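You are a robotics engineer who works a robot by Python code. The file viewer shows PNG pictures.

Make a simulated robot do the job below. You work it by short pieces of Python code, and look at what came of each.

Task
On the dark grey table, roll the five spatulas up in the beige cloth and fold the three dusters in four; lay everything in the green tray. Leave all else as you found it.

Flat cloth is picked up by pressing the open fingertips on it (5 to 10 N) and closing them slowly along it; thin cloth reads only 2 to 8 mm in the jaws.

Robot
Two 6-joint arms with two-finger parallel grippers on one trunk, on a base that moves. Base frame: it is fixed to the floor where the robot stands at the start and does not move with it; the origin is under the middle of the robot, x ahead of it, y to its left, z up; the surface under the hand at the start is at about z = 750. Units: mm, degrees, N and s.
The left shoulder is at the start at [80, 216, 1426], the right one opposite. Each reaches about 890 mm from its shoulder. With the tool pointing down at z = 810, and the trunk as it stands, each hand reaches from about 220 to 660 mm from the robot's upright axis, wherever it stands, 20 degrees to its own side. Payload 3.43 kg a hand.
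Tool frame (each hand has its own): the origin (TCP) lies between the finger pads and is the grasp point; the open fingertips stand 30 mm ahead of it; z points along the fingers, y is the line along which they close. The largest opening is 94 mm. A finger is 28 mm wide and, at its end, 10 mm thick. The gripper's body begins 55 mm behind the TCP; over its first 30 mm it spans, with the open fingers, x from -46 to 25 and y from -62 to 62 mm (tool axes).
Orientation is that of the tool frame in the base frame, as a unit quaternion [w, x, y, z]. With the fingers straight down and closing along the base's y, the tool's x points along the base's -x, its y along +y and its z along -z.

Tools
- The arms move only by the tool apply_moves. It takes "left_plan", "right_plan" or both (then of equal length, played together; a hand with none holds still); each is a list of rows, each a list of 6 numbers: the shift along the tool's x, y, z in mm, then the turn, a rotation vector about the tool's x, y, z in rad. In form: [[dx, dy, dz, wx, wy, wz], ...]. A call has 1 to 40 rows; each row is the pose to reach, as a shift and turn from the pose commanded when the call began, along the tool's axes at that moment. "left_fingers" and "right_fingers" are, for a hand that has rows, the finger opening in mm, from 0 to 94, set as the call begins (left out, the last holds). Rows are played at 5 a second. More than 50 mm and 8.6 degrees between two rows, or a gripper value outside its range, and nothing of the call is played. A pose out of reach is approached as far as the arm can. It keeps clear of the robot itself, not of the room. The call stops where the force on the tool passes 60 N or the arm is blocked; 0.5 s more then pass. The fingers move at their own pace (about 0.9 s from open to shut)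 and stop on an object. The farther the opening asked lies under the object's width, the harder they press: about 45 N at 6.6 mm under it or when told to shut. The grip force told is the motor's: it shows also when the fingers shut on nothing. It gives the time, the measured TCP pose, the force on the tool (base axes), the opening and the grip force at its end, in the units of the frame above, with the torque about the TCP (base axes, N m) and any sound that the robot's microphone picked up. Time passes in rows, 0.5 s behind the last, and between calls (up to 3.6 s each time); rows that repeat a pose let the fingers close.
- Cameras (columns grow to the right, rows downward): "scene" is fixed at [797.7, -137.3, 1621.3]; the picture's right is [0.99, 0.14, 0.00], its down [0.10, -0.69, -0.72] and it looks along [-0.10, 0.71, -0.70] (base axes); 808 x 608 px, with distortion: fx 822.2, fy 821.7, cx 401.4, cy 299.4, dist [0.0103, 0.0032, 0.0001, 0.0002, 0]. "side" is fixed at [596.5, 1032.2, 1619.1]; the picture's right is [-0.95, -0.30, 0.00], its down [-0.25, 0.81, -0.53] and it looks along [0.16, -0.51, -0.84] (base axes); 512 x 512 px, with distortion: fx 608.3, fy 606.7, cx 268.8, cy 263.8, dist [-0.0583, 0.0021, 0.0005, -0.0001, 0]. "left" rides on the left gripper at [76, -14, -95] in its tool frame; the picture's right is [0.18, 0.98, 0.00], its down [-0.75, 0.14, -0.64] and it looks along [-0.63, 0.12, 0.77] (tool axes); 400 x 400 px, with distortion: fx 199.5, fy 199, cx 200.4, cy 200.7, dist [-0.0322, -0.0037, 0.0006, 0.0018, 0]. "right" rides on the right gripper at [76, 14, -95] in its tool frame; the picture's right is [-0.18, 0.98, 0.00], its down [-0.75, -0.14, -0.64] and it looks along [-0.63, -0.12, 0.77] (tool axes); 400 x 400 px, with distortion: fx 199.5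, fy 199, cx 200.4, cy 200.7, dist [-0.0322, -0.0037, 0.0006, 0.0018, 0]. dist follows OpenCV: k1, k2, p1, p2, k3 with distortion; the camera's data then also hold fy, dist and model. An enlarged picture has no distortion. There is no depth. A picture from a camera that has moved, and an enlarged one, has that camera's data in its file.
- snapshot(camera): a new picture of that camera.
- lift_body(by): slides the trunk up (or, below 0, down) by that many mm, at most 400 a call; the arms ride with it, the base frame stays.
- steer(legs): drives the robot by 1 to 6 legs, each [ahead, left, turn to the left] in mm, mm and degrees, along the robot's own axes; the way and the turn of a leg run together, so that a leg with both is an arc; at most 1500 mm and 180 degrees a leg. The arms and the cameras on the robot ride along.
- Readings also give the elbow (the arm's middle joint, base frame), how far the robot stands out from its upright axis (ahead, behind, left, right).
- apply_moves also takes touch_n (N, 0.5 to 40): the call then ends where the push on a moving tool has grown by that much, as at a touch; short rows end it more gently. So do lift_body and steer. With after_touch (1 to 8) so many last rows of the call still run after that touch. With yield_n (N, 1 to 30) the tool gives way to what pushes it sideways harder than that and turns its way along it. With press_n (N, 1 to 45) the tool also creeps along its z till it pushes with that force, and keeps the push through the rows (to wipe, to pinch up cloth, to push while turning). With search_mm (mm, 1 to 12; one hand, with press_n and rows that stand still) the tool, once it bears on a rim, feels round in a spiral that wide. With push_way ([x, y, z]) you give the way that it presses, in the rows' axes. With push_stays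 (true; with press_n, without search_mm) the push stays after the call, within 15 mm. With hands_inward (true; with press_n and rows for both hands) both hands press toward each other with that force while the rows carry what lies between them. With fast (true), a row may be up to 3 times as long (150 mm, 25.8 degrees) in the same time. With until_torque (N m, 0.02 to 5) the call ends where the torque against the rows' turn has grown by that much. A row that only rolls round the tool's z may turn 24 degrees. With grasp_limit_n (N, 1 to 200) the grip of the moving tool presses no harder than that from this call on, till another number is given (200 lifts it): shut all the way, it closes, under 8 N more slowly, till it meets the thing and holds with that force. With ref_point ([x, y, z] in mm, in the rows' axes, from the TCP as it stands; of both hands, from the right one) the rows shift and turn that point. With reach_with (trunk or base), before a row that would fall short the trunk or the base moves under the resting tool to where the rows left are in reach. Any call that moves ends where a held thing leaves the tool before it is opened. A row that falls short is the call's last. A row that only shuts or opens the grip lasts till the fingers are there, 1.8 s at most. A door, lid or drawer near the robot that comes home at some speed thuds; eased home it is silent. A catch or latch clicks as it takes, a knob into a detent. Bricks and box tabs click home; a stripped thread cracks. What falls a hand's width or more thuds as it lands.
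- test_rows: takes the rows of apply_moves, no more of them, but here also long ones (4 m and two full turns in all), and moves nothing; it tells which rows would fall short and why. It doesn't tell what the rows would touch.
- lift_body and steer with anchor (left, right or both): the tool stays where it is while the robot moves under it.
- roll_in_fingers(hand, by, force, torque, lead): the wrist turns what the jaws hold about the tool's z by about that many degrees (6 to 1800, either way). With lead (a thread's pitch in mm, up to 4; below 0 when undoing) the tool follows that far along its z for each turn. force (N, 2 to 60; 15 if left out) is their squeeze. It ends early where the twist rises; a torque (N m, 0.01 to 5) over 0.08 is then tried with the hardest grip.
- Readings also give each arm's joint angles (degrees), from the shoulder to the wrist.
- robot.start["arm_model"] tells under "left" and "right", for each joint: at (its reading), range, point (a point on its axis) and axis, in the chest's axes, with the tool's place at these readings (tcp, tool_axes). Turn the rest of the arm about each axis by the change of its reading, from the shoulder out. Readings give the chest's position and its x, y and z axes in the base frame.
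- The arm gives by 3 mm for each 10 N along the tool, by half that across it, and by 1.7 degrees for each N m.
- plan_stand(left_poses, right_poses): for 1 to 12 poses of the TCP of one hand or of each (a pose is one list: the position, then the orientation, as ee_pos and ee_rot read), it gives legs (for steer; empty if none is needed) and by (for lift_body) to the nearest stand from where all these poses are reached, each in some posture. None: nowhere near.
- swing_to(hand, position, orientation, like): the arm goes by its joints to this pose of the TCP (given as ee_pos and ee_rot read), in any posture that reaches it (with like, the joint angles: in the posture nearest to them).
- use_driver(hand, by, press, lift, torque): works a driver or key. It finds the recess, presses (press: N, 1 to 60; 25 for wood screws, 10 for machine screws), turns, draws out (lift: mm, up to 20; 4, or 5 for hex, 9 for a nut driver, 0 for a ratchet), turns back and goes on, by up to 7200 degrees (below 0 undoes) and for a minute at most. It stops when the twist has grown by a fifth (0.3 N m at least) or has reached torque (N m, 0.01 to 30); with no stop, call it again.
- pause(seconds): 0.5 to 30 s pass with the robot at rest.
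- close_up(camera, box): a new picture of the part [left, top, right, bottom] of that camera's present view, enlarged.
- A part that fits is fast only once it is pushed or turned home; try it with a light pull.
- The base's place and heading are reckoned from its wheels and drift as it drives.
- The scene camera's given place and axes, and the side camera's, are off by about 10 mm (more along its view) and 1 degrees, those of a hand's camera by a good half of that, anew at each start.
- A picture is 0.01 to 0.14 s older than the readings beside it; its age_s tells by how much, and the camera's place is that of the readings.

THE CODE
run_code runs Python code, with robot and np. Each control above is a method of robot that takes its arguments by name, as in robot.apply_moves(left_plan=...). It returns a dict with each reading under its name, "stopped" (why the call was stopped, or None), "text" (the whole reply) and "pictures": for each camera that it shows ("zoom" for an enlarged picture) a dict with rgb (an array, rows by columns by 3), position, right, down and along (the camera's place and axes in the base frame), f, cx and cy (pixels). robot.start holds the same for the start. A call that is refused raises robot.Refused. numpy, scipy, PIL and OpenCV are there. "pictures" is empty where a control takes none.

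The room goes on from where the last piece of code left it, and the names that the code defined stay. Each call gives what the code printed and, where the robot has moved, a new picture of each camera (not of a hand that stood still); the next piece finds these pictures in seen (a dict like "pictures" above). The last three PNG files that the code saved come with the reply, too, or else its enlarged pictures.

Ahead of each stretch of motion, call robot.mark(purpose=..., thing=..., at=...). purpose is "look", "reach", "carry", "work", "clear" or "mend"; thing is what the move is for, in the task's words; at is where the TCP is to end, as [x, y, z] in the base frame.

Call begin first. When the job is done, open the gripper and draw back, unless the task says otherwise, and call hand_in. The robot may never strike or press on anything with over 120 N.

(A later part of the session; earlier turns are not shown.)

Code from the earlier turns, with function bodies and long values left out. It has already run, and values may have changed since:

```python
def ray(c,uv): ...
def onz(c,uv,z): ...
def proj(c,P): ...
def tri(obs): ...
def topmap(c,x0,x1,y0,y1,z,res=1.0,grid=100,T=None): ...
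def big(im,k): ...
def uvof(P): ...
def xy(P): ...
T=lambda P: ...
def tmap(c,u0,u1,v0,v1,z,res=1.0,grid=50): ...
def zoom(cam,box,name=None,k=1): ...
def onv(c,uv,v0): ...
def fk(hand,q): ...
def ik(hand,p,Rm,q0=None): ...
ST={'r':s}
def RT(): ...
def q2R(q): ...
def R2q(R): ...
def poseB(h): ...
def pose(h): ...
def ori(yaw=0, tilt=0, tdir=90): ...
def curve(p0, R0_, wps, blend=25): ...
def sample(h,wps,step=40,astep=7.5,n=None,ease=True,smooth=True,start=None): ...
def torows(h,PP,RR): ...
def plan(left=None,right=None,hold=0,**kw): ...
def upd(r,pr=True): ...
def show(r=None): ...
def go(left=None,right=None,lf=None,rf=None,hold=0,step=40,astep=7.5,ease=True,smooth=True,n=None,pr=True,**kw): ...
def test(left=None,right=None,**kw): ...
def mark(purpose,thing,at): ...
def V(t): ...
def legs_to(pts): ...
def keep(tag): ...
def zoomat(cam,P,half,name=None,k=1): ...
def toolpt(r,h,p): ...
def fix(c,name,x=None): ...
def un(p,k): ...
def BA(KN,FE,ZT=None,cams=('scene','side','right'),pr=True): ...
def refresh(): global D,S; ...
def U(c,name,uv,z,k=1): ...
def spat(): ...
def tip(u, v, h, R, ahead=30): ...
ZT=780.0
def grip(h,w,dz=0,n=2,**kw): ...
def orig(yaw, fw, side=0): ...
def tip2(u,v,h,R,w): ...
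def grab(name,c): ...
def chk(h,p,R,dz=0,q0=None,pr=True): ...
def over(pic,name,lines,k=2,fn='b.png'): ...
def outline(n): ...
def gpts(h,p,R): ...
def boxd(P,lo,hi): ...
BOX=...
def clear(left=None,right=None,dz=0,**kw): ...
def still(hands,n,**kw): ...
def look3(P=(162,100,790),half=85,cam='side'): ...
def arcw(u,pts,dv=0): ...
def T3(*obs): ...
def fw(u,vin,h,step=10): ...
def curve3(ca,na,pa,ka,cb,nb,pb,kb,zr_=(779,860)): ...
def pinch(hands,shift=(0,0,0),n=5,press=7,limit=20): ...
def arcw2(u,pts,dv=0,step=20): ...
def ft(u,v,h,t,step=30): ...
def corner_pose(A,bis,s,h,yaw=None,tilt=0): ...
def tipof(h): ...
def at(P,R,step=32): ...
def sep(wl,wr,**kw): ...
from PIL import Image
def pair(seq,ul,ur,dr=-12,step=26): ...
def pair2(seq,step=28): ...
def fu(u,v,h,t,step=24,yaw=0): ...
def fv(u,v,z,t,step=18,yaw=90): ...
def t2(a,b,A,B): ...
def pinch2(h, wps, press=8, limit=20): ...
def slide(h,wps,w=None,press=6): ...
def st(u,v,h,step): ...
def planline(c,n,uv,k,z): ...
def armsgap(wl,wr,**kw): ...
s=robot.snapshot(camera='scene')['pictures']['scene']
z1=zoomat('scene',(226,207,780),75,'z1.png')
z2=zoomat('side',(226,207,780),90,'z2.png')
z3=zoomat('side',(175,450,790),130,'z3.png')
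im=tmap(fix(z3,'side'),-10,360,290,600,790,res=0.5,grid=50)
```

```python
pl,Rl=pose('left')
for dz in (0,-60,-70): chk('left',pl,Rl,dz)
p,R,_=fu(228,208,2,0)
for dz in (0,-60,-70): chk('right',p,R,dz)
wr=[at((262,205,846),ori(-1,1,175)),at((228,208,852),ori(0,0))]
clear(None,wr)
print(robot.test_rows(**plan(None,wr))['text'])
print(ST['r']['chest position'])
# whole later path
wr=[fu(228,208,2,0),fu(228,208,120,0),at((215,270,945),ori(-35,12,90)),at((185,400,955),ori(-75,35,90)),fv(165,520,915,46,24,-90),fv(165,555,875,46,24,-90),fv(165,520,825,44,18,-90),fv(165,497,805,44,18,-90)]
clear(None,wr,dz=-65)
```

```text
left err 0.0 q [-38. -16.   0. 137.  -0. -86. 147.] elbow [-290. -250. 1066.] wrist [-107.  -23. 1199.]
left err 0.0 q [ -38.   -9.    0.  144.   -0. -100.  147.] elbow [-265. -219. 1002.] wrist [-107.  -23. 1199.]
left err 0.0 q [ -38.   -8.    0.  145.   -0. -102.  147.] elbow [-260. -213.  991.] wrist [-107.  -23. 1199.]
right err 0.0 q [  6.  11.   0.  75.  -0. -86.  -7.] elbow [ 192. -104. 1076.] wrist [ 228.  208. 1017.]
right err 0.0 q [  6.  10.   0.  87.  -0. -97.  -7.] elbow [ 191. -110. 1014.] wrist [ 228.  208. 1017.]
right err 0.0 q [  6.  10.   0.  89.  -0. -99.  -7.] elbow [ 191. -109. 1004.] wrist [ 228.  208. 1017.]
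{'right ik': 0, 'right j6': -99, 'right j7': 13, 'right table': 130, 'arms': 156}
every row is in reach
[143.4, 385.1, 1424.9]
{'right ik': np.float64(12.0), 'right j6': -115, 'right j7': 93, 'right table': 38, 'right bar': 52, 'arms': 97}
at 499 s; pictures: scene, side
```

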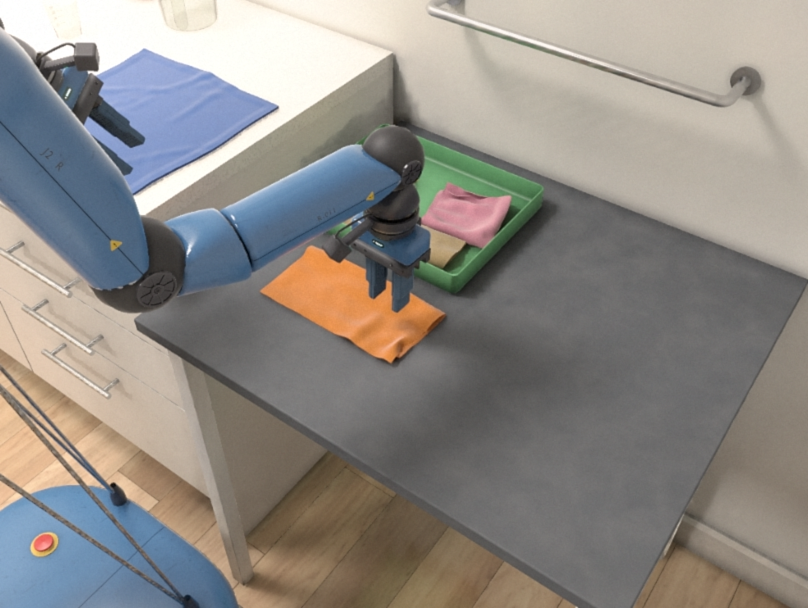

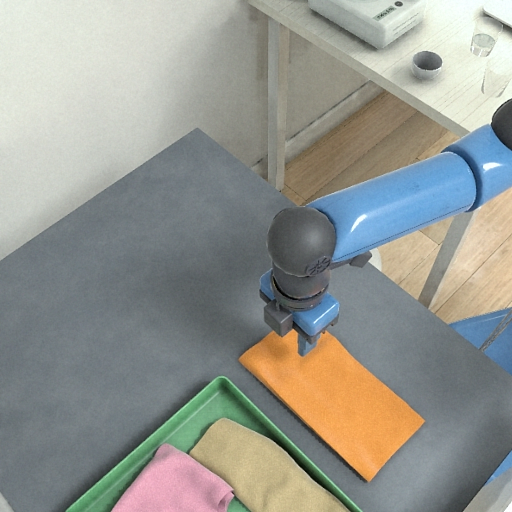

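```python
mark('reach','orange duster',(228,208,ZT+32))
r=go(None,[at((262,205,828),ori(-1,1,175)),at((232,208,812),ori(0,0),20),fu(228,208,12,0,14)],rf=88)
r=go(None,[fu(228,208,-3,0,4)],touch_n=6)
mark('work','orange duster',(228,208,ZT+31))
r=still(['right'],4,press_n=10)
print(tipof('right'))
z1=zoomat('scene',(226,207,790),75,'z1.png')
```

```text
t 500.6 stopped None chest z 1424.9
  left [ -35.1   68.3 1030.1] z [0.35, 0.45, -0.82] y [0.37, -0.87, -0.32] F [1.2 3.3 1. ] w 37.6 g 0.0 q [-38.3, -15.6, 0.0, 136.8, -0.6, -86.5, 146.7] elb [-289.6 -250.2 1066. ]
  right [228.2 206.9 822. ] z [-0.0, -0.0, -1.0] y [-1.0, -0.01, 0.0] F [-1.4  1.3 -0.1] w 88.4 g 0.2 q [6.0, 10.3, 0.0, 77.7, 0.1, -88.2, -7.1] elb [ 191.6 -107.1 1075. ]
t 502.2 stopped stopped in row 5 (right hand): the force on the tool changed by as much as was asked; the commanded pose now lies on the row's line, as far along as the tool got chest z 1424.9
  left [ -35.2   68.2 1030. ] z [0.35, 0.45, -0.82] y [0.37, -0.87, -0.32] F [1.7 3.  0.6] w 37.6 g 0.0 q [-38.3, -15.6, 0.0, 136.8, -0.6, -86.5, 146.7] elb [-289.6 -250.2 1066. ]
  right [228.3 209.6 812.4] z [-0.0, 0.0, -1.0] y [-1.0, 0.0, 0.0] F [-2.3 -0.   2.3] w 88.4 g 0.1 q [5.9, 11.0, 0.0, 75.1, 0.1, -86.1, -6.6] elb [ 192.8 -103.  1076. ]
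t 503.2 stopped None chest z 1425.0
  left [ -35.5   67.5 1030.2] z [0.35, 0.45, -0.82] y [0.37, -0.87, -0.32] F [1.9 3.4 0.6] w 37.6 g 0.0 q [-38.3, -15.6, 0.0, 136.7, -0.6, -86.4, 146.7] elb [-289.6 -250.2 1066. ]
  right [228.2 209.2 812. ] z [0.0, 0.0, -1.0] y [-1.0, 0.0, -0.0] F [-1.8  1.   9.9] w 88.4 g 0.0 q [5.9, 10.9, 0.0, 75.0, 0.0, -85.7, -6.6] elb [ 191.9 -103.5 1076. ]
[228.2 209.3 782. ]
at 503 s; pictures: scene, right, side, z1.png
```

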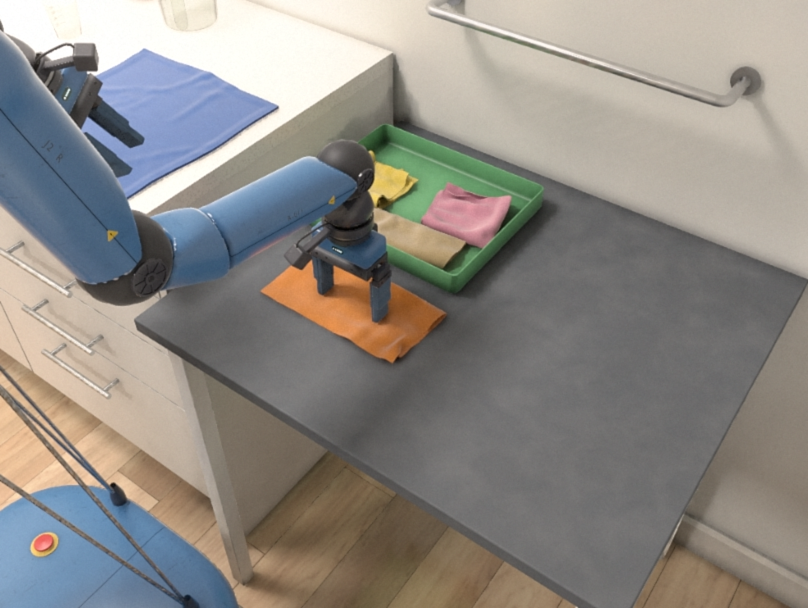

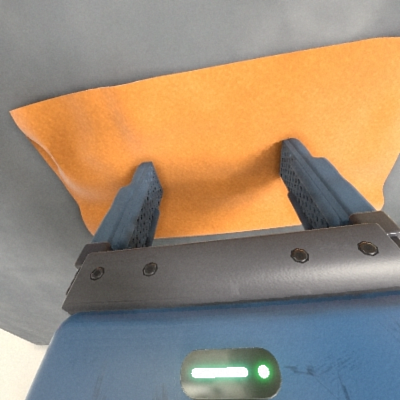

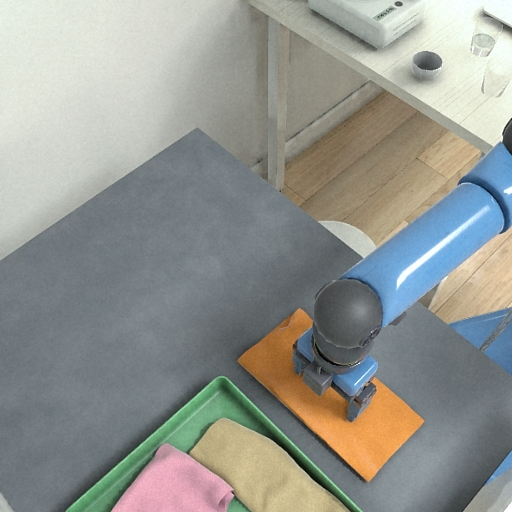

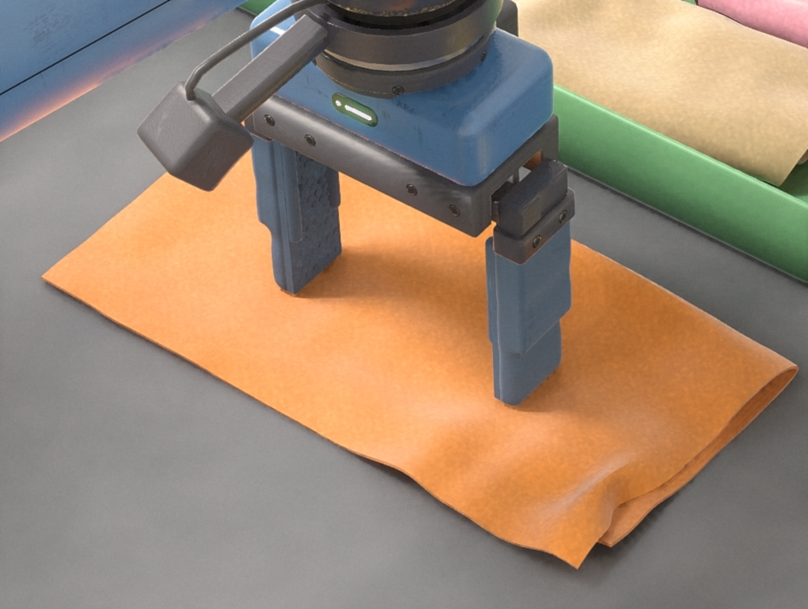

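```python
r=pinch(['right'],n=27,press=10)
print(r['text'][-500:])
print(tipof('right'))
z1=zoomat('scene',(226,207,790),75,'z1.png')
z2=zoomat('side',(226,207,790),90,'z2.png')
```

```text
t 513.2 stopped None chest z 1424.9
  left [ -35.7   67.3 1030.4] z [0.35, 0.45, -0.82] y [0.37, -0.87, -0.32] F [1.6 3.4 0.4] w 37.6 g 0.1 q [-38.3, -15.6, 0.0, 136.8, -0.6, -86.5, 146.7] elb [-289.6 -250.2 1066. ]
  right [227.1 209.7 812.1] z [0.0, 0.0, -1.0] y [-1.0, -0.0, -0.0] F [-3.2  0.  10.1] w 4.3 g 19.6 q [5.8, 11.0, 0.0, 74.9, 0.1, -85.7, -6.5] elb [ 192.2 -102.2 1076. ]
right_moment: [-0.06, -0.19, -0.05]
right_grip_width: 4.3
right_grasp_force: 19.6
right_joint angles: [5.8, 11.0, 0.0, 74.9, 0.1, -85.7, -6.5]
right_elbow: [431.9, 433.0, 1076.0]
right joints allow a turn about the tool's z of: [170.0, -160.0]
trunk travel left (down, up): [-757.0, 83.0]
robot x, y, heading: [146.3, 385.1, 60.1]
stands out: [540.0, 390.0, 380.0, 380.0]
chest position: [142.2, 384.3, 1424.9]
chest axes: [[0.497, 0.8677, 0.0007], [-0.8677, 0.497, -0.0006], [-0.0009, -0.0003, 1.0]]
[227.2 209.8 782.1]
at 513 s; pictures: scene, right, side, z1.png, z2.png
```

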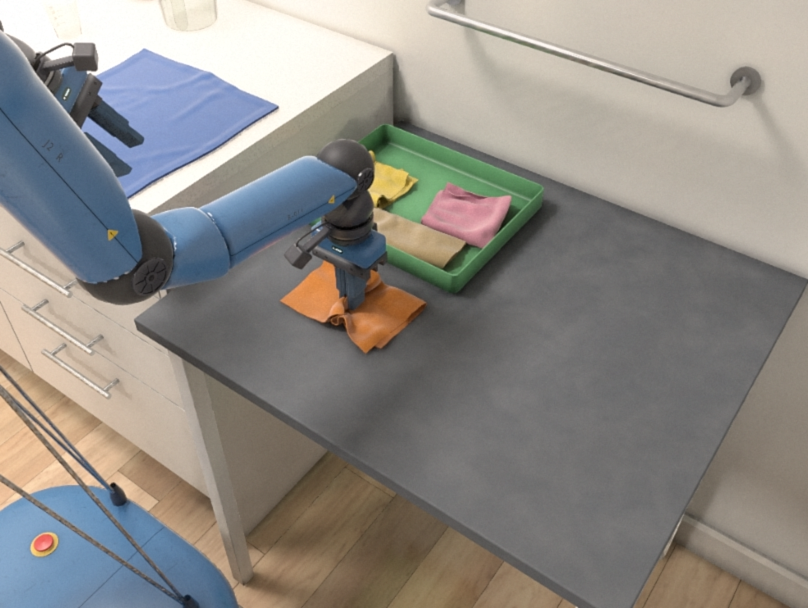

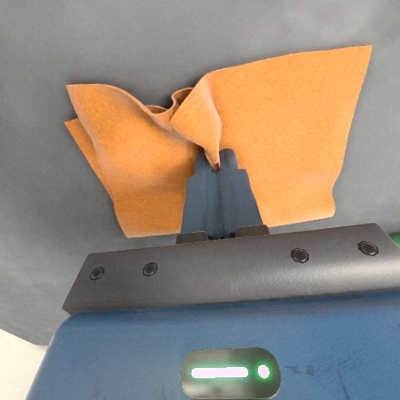

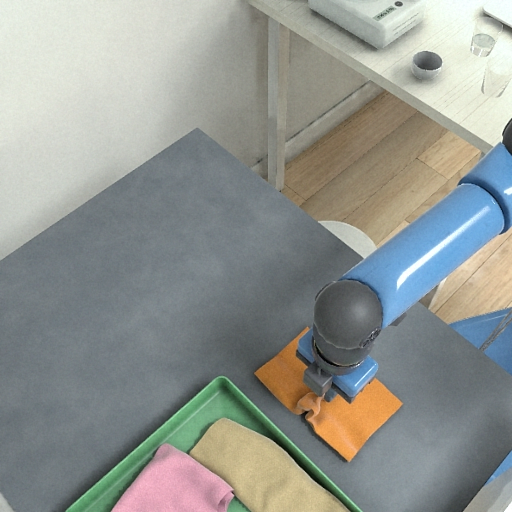

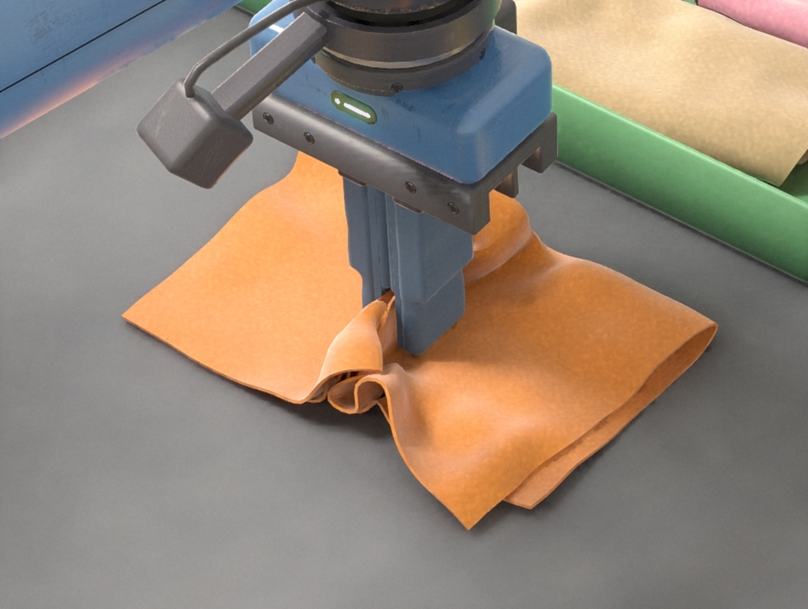

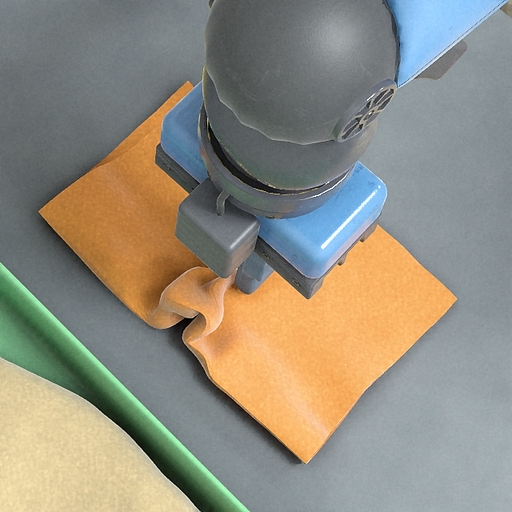

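```python
z1=zoomat('scene',(226,175,795),35,'z1.png')
z2=zoom('right',(120,50,280,210),'z2.png',2)
z3=zoomat('side',(226,245,795),45,'z3.png')
```

```text
at 513 s; pictures: z1.png, z2.png, z3.png
```

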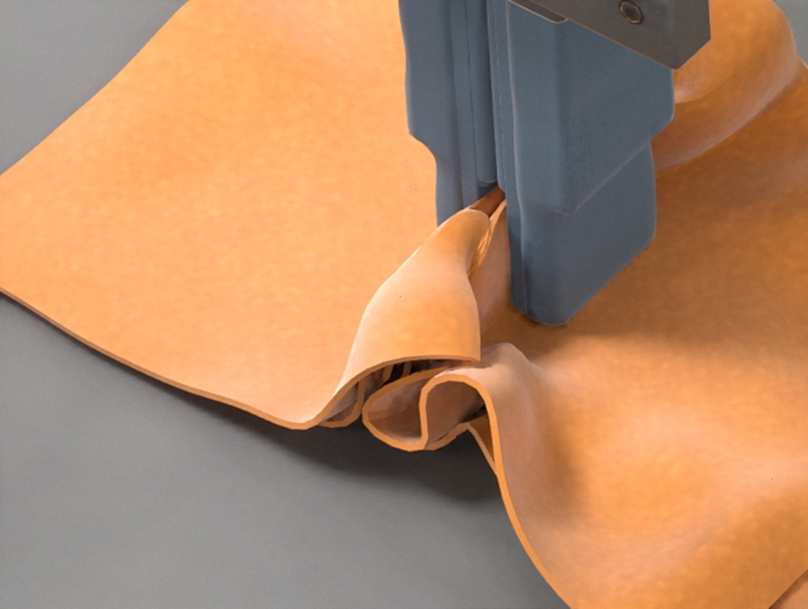

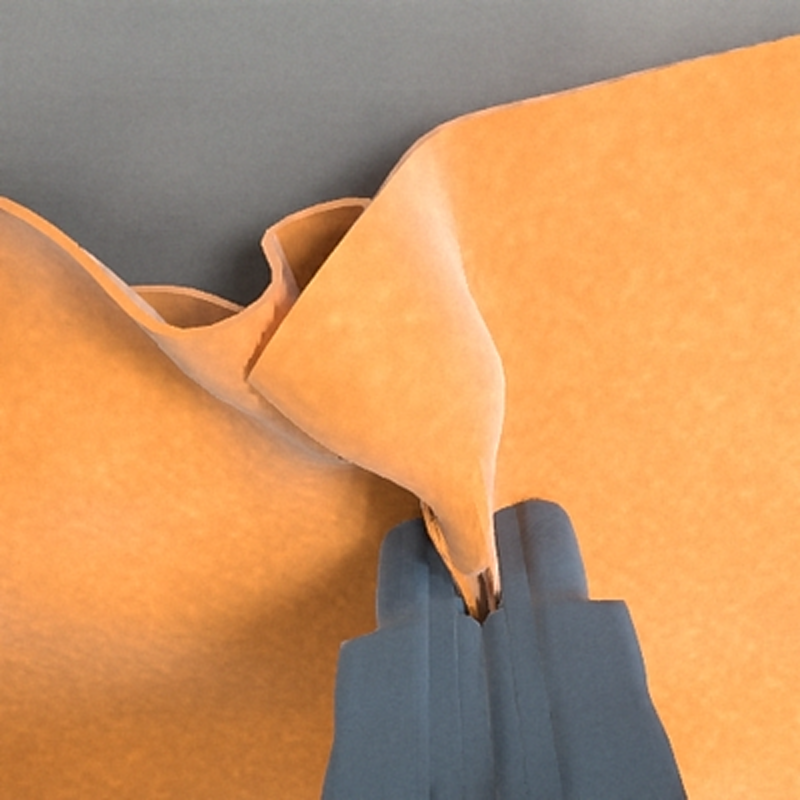

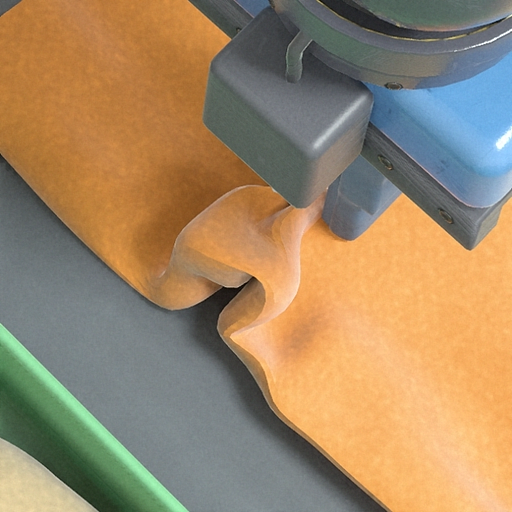

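```python
mark('work','orange duster',(227,210,ZT+105))
r=go(None,[fu(227,210,20,0,8),fu(227,210,75,0,14)])
z1=zoomat('scene',(226,207,825),60,'z1.png')
z3=zoomat('side',(226,215,825),65,'z3.png')
z2=zoom('right',(100,30,300,230),'z2.png',2)
```

```text
t 515.2 stopped None chest z 1424.9
  left [ -35.2   68.2 1030.1] z [0.35, 0.45, -0.82] y [0.37, -0.87, -0.32] F [1.6 3.2 0.2] w 37.6 g 0.0 q [-38.3, -15.6, 0.0, 136.8, -0.6, -86.5, 146.7] elb [-289.6 -250.2 1066. ]
  right [228.1 208.6 881.3] z [0.0, 0.0, -1.0] y [-1.0, -0.0, 0.0] F [-1.8  1.2  0.4] w 4.3 g 19.6 q [5.8, 10.0, 0.0, 88.8, -0.1, -98.8, -6.5] elb [ 191.2 -108.5 1075. ]
at 515 s; pictures: scene, right, side, z1.png, z3.png, z2.png
```

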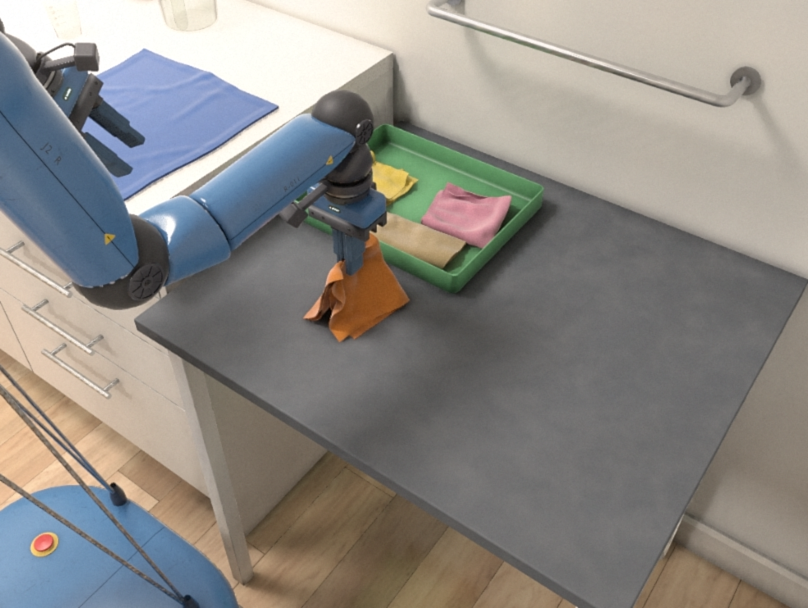

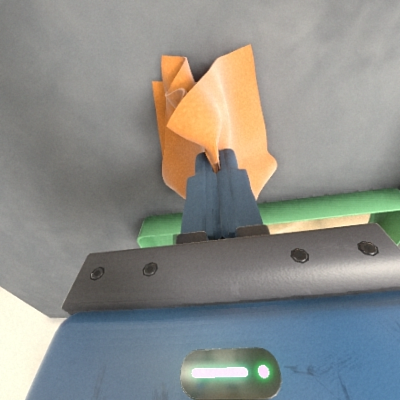

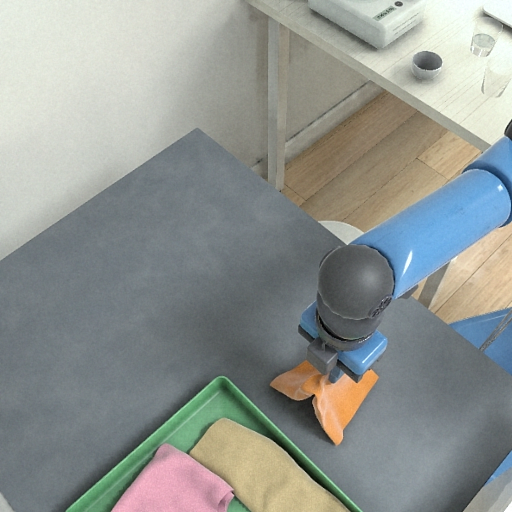

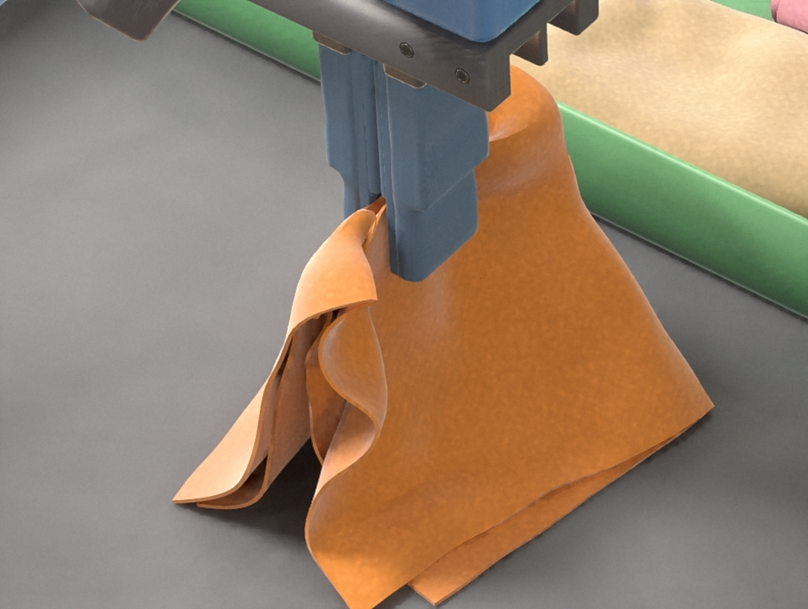

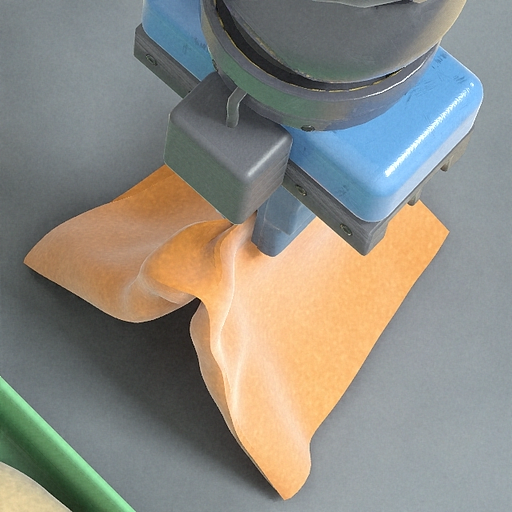

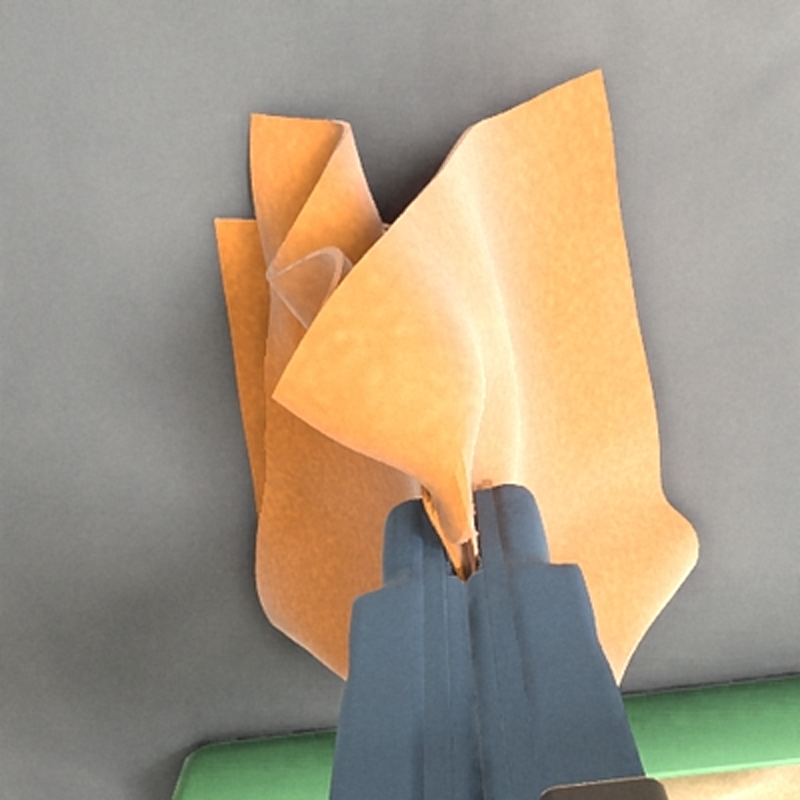

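```python
print([(j['range']) for j in robot.start['arm_model']['left']['joints']] if 'joints' in robot.start['arm_model']['left'] else robot.start['arm_model']['left'])
for dz in (-80,-90): chk('left',pl,Rl,dz)
for P,t,dz in [((165,565,955),48,0),((165,560,950),48,0),((165,555,945),48,0),((165,565,875),48,-80),((165,535,830),44,-80),((165,500,805),44,-80)]:
    p,R,_=fv(*P,t,18,90);print(P,t,dz,end=' ');chk('right',p,R,dz)
wr=[fu(227,212,125,0,20),at((215,275,945),ori(30,12,90),30),at((190,410,958),ori(72,34,90),32),fv(168,555,955,48,26,90)]
clear(None,wr);print(robot.test_rows(**plan(None,wr))['text'])
```

```text
{'at': [38.88, 9.53, 0.0, 105.63, 0.0, -115.15, -38.86], 'range': [[-107.0, 107.0], [-66.0, 124.0], [0.0, 0.0], [2.0, 147.0], [-164.0, 164.0], [-115.0, 115.0], [-172.0, 172.0]], 'point': [[79.7, 215.5, 102.1], [79.7, 215.5, 0.2], [93.8, 226.8, -107.0], [154.9, 276.1, -351.0], [238.8, 343.7, -341.3], [390.9, 466.4, -249.4], [391.0, 466.4, -319.4]], 'axis': [[-0.0002, -0.0001, 1.0], [0.6277, -0.7785, 0.0], [0.0, 0.0, 0.0], [0.6277, -0.7785, 0.0], [-0.7045, -0.5681, -0.4254], [0.6277, -0.7785, 0.0001], [-0.0005, -0.0003, 1.0]], 'slides': [False, False, False, False, False, False, False], 'tcp': [391.0, 466.5, -454.4], 'tool_axes': [[-1.0, -0.0003, -0.0005], [-0.0003, 1.0, 0.0003], [0.0005, 0.0003, -1.0]]}
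left err 0.0 q [ -38.   -7.    0.  146.   -0. -105.  146.] elbow [-254. -206.  981.] wrist [-107.  -23. 1199.]
left err 0.7 q [ -38.   -5.    0.  147.   -0. -107.  146.] elbow [-248. -198.  971.] wrist [-107.  -23. 1198.]
(165, 565, 955) 48 0 right err 0.0 q [ -2.  48.   0.  31.  -2. -31. -87.] elbow [ 173.   86. 1209.] wrist [ 165.  390. 1112.]
(165, 560, 950) 48 0 right err 0.0 q [ -2.  46.   0.  33.  -2. -32. -87.] elbow [ 173.   80. 1201.] wrist [ 165.  385. 1107.]
(165, 555, 945) 48 0 right err 0.0 q [ -2.  45.   0.  35.  -2. -32. -87.] elbow [ 173.   74. 1194.] wrist [ 165.  380. 1102.]
(165, 565, 875) 48 -80 right err 0.0 q [ -2.  48.   0.  31.  -2. -31. -87.] elbow [ 173.   86. 1129.] wrist [ 165.  390. 1032.]
(165, 535, 830) 44 -80 right err 0.0 q [ -2.  45.   0.  31.  -2. -32. -87.] elbow [ 173.   73. 1113.] wrist [165. 372. 999.]
(165, 500, 805) 44 -80 right err 0.0 q [ -2.  35.   0.  44.  -2. -35. -87.] elbow [ 174.   32. 1071.] wrist [165. 337. 974.]
{'right ik': 0, 'right j6': -108, 'right j7': 88, 'right table': 156, 'right bar': 30, 'arms': 97}
every row is in reach
at 515 s; pictures: scene, side
```

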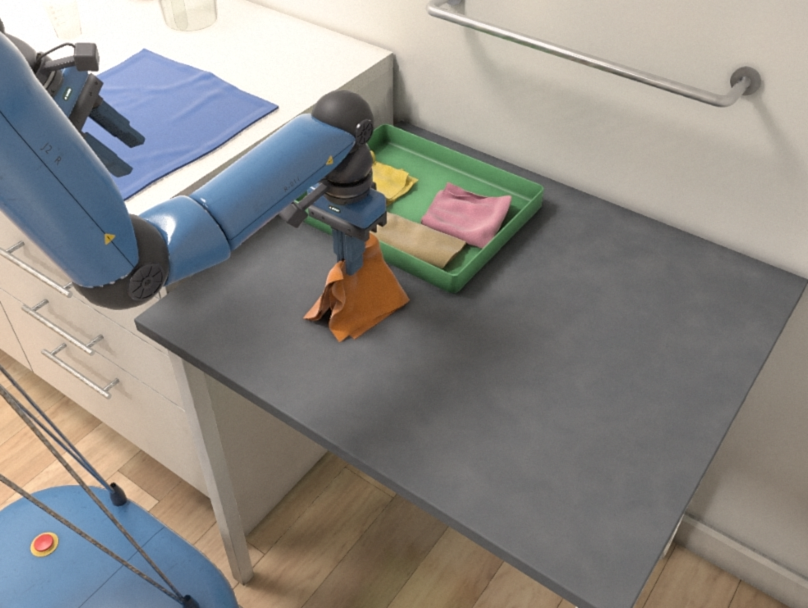

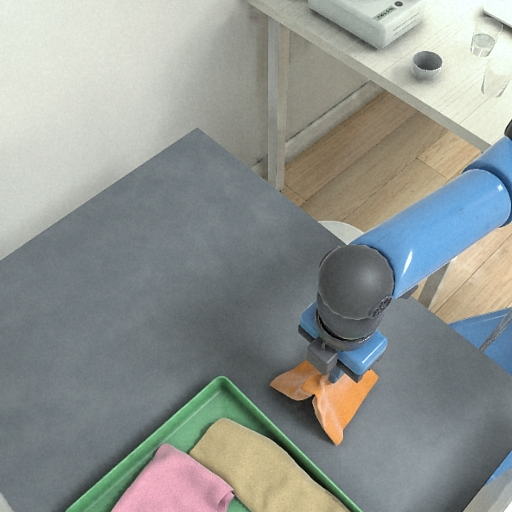

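```python
wr=[fu(227,212,125,0,18),at((215,275,945),ori(30,12,90),26),at((190,410,952),ori(72,34,90),28),fv(168,548,936,48,22,90)]
c=clear(None,wr);t=robot.test_rows(**plan(None,wr))['text'];print(t)
if 'every row' in t and c.get('right bar',99)>35:
    mark('carry','orange duster',(165,480,826))
    r=go(None,wr)
    print(tipof('right'))
    z1=zoomat('scene',(168,530,890),70,'z1.png')
    z2=zoom('right',(60,0,340,280),'z2.png',2)
```

```text
{'right ik': 0, 'right j6': -108, 'right j7': 88, 'right table': 154, 'right bar': 37, 'arms': 97}
every row is in reach
t 519.9 stopped None chest z 1424.9
  left [ -35.1   68.4 1029.9] z [0.35, 0.45, -0.82] y [0.37, -0.87, -0.32] F [1.6 3.2 0.3] w 37.6 g 0.1 q [-38.3, -15.6, 0.0, 136.8, -0.6, -86.5, 146.7] elb [-289.6 -250.2 1066. ]
  right [168.6 527.4 954.5] z [-0.0, 0.74, -0.67] y [-0.01, -0.67, -0.74] F [-0.4  0.3 -0.1] w 4.0 g 19.4 q [-1.8, 44.0, 0.0, 35.0, -1.6, -31.3, -87.6] elb [ 174.8   71.2 1190. ]
[168.6 549.6 934.3]
at 520 s; pictures: scene, right, side, z1.png, z2.png
```

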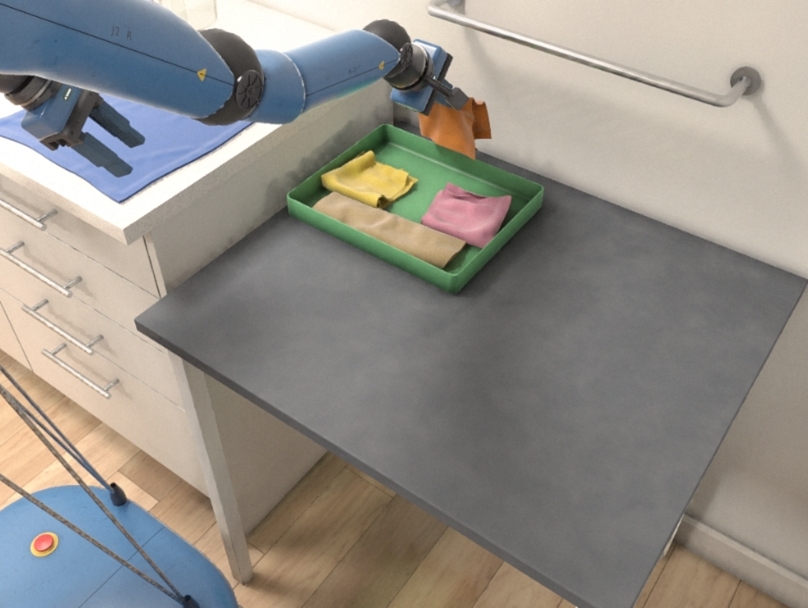

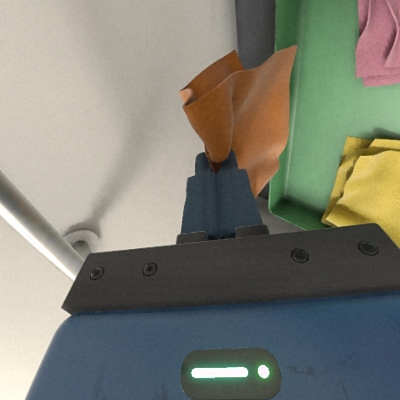

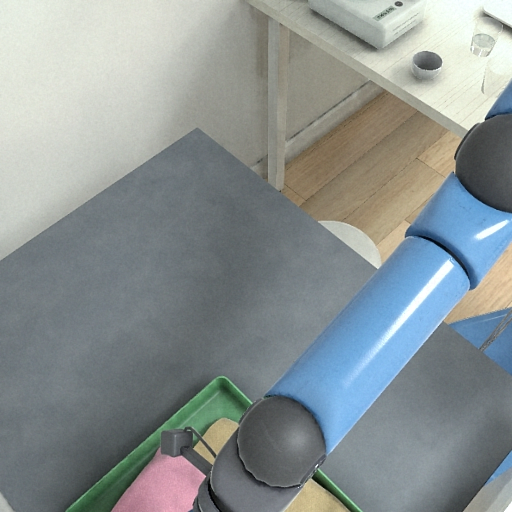

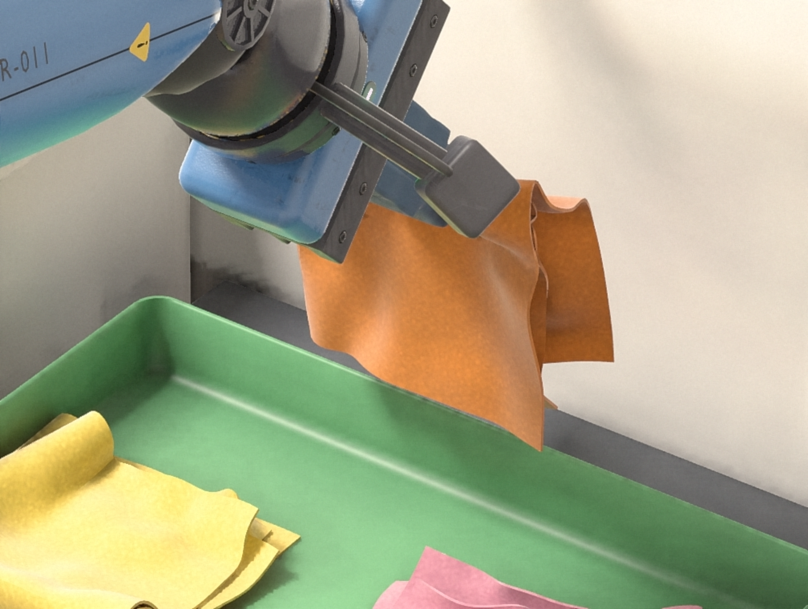

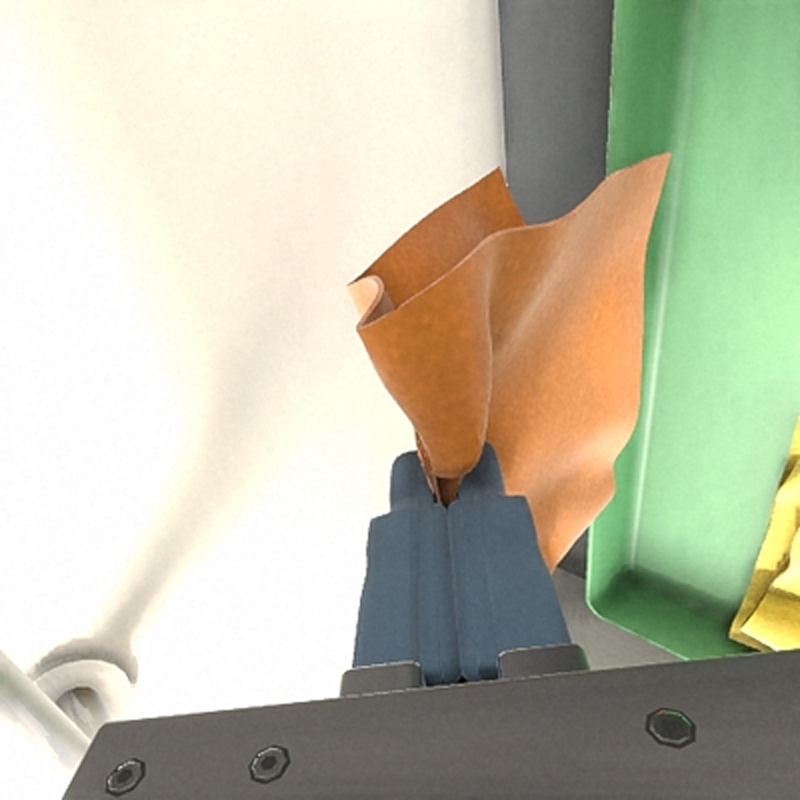

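```python
print('lower half corner',T3((z1,'scene',(541,450),1),(z2,'right',(670,153),2)))
print('upper half corner',T3((z1,'scene',(613,361),1),(z2,'right',(499,168),2)))
print('upper half bump',T3((z1,'scene',(586,199),1),(z2,'right',(348,286),2)))
print('fold tip',T3((z1,'scene',(533,181),1),(z2,'right',(357,329),2)))
print('lower half left',T3((z1,'scene',(314,343),1),(z2,'right',(612,495),2)))
z4=zoomat('scene',(175,450,790),85,'z4.png')
im=tmap(fix(z4,'scene'),-10,360,290,610,788,res=0.5,grid=50);Image.fromarray(im).save('m.png')
z5=zoomat('scene',(205,570,890),36,'z5.png')
```

```text
lower half corner (array([223.3, 547.1, 839.3]), [2.2, 2.2])
upper half corner (array([228. , 588.5, 860. ]), [2.4, 2.4])
upper half bump (array([217.4, 572.8, 934. ]), [1.5, 1.5])
fold tip (array([220.7, 527.4, 964.5]), [1.7, 1.7])
lower half left (array([105.8, 563.3, 832. ]), [1.4, 1.4])
at 521 s; pictures: z4.png, m.png, z5.png
```

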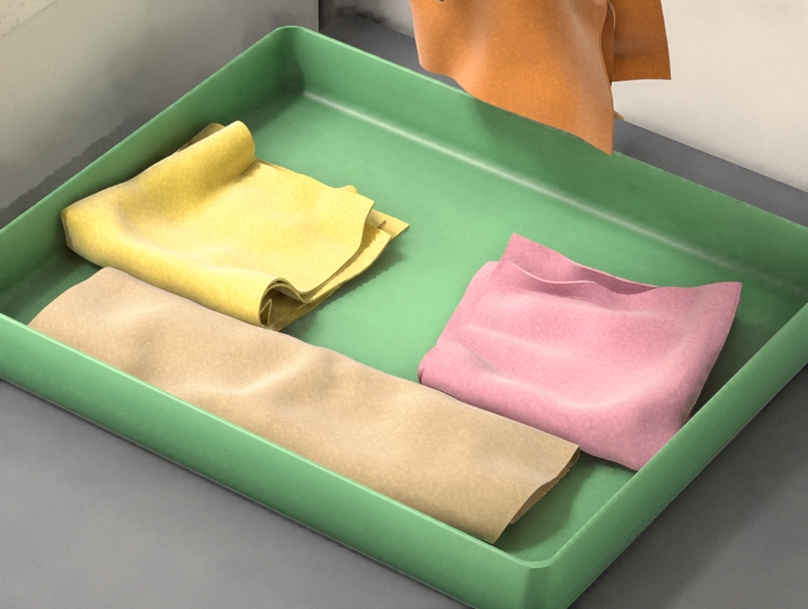

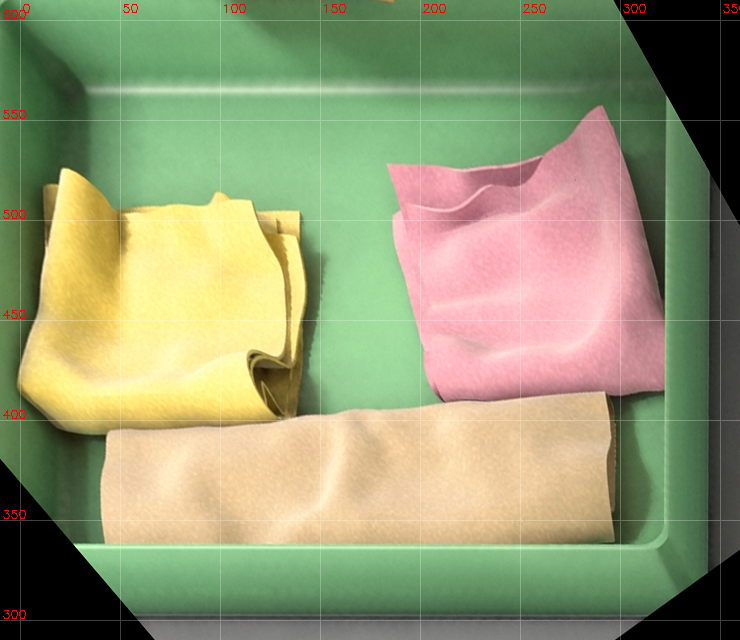

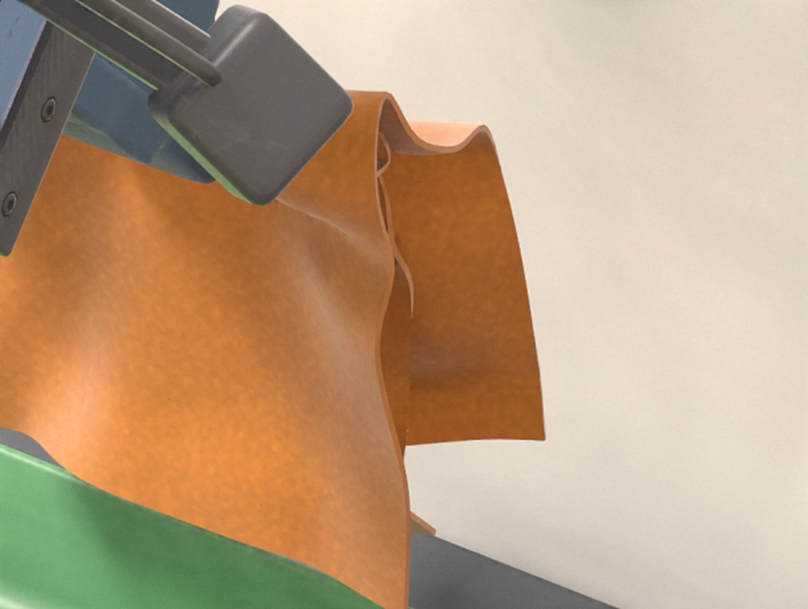

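```python
wr=[fv(166,539,886,47,14,90),fv(165,520,860,44,16,90),fv(165,496,834,42,16,90),fv(165,474,813,41,14,90),fv(165,463,806,41,10,90),fv(165,457,805,42,8,90)]
clear(None,wr,dz=-35)
mark('carry','orange duster',(165,437,827))
r=upd(robot.lift_body(by=-35))
t=robot.test_rows(**plan(None,wr))['text'];print(t)
if 'every row' in t:
    r=go(None,wr[:3])
    print(tipof('right'))
    z1=zoomat('scene',(168,510,815),60,'z1.png')
    z2=zoom('right',(60,0,400,340),'z2.png',2)
```

```text
{'right ik': 0, 'right j6': -39, 'right j7': 88, 'right bar': 36, 'right table': 42, 'arms': 95}
t 522.3 stopped None chest z 1390.4
  left [-35.1  68.1 996.2] z [0.35, 0.45, -0.82] y [0.37, -0.87, -0.32] F [1.2 3.3 0.8] w 37.6 g 0.1 q [-38.2, -15.6, 0.0, 136.8, -0.6, -86.5, 146.7] elb [-289.6 -250.2 1032. ]
  right [168.4 526.7 920. ] z [0.0, 0.74, -0.67] y [-0.0, -0.67, -0.74] F [-1.5  1.3 -0.5] w 4.0 g 19.0 q [-1.9, 43.9, 0.0, 35.0, -2.2, -31.1, -87.2] elb [ 173.9   70.7 1155. ]
every row is in reach
t 524.3 stopped None chest z 1390.4
  left [-35.1  68.4 995. ] z [0.35, 0.45, -0.82] y [0.37, -0.87, -0.32] F [1.  3.2 0.8] w 37.6 g 0.1 q [-38.2, -15.6, 0.0, 136.7, -0.6, -86.4, 146.7] elb [-289.6 -250.2 1032. ]
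  right [165.4 476.  856.1] z [-0.0, 0.67, -0.74] y [-0.0, -0.74, -0.67] F [-1.1  1.4 -0.1] w 4.0 g 19.0 q [-2.2, 37.0, 0.0, 38.6, -1.7, -33.5, -87.4] elb [ 173.9   39.8 1123. ]
[165.4 496.1 833.8]
at 524 s; pictures: scene, right, left, side, z1.png, z2.png
```

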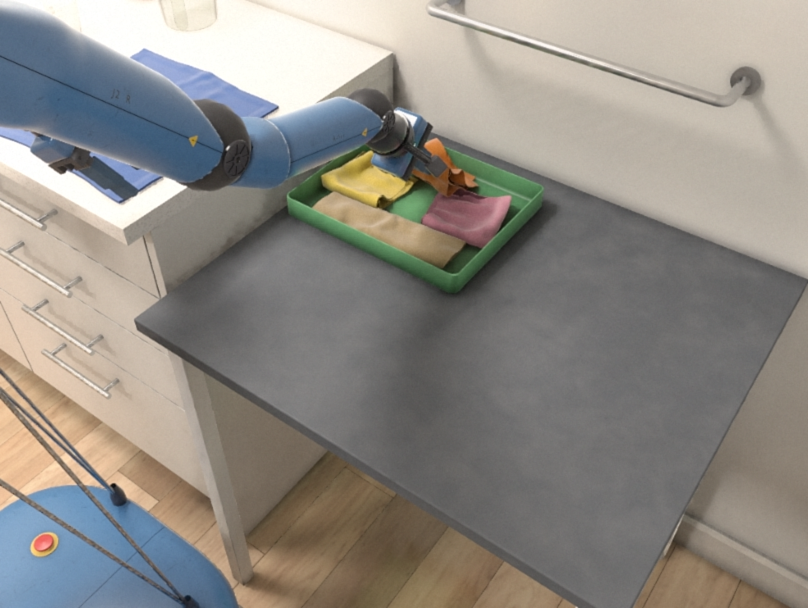

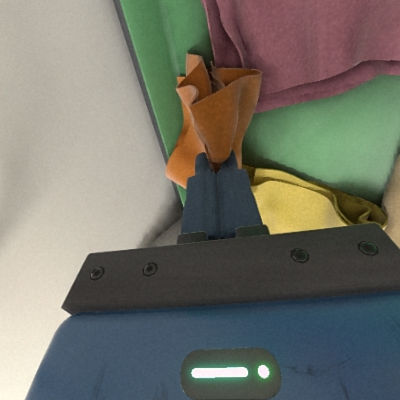

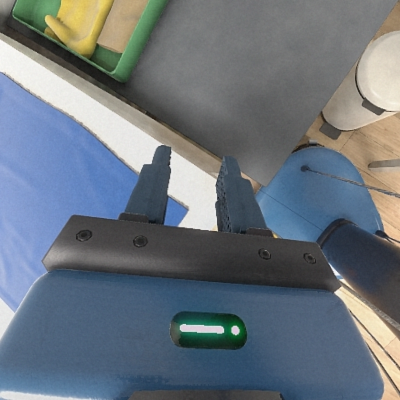

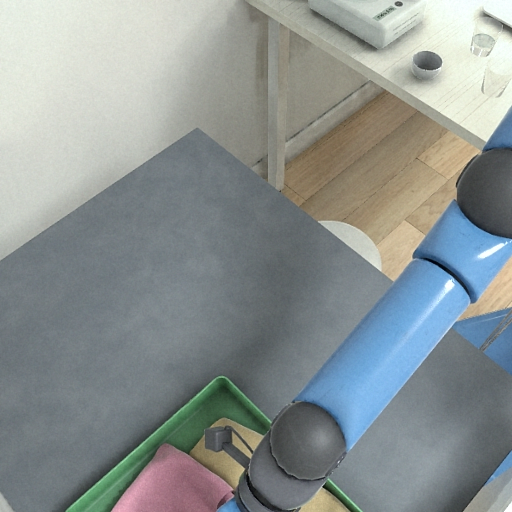

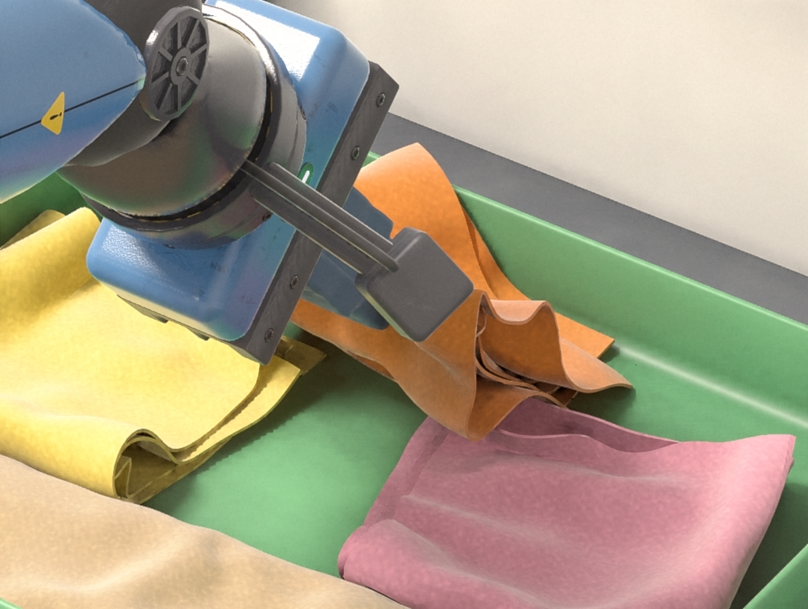

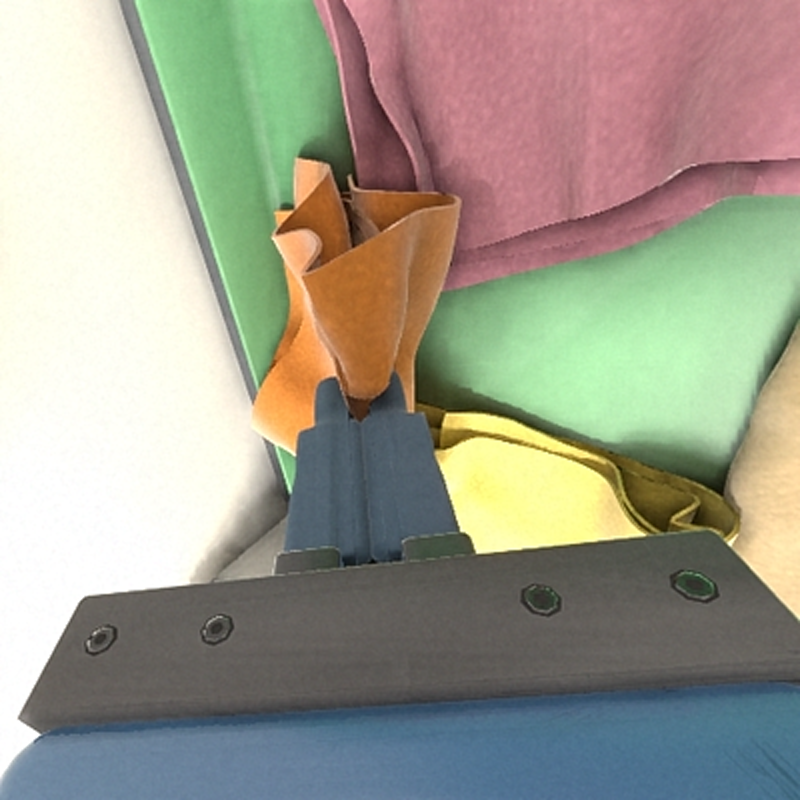

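```python
print('tube corner',T3((z1,'scene',(418,144),1),(z2,'right',(252,420),2)))
wr=[fv(165,473,816,41,14,90),fv(165,461,808,42,10,90),fv(165,454,807,43,8,90)]
r=go(None,wr)
print(tipof('right'))
z1=zoomat('scene',(168,490,810),60,'z1.png')
z2=zoom('right',(60,0,400,340),'z2.png',2)
```

```text
tube corner (array([129.6, 578.5, 827.2]), [3.1, 3.1])
t 526.0 stopped None chest z 1390.4
  left [-35.1  68.5 995. ] z [0.35, 0.45, -0.82] y [0.37, -0.87, -0.32] F [1.  3.1 0.8] w 37.6 g 0.1 q [-38.2, -15.6, 0.0, 136.7, -0.6, -86.4, 146.7] elb [-289.6 -250.2 1032. ]
  right [165.3 433.2 829.3] z [-0.0, 0.68, -0.74] y [0.0, -0.74, -0.68] F [-1.2  1.9  1.3] w 4.0 g 19.0 q [-2.4, 27.5, 0.0, 49.8, -2.1, -34.9, -87.3] elb [ 173.8   -7.2 1086. ]
[165.3 453.5 807.2]
at 526 s; pictures: scene, right, side, z1.png, z2.png
```

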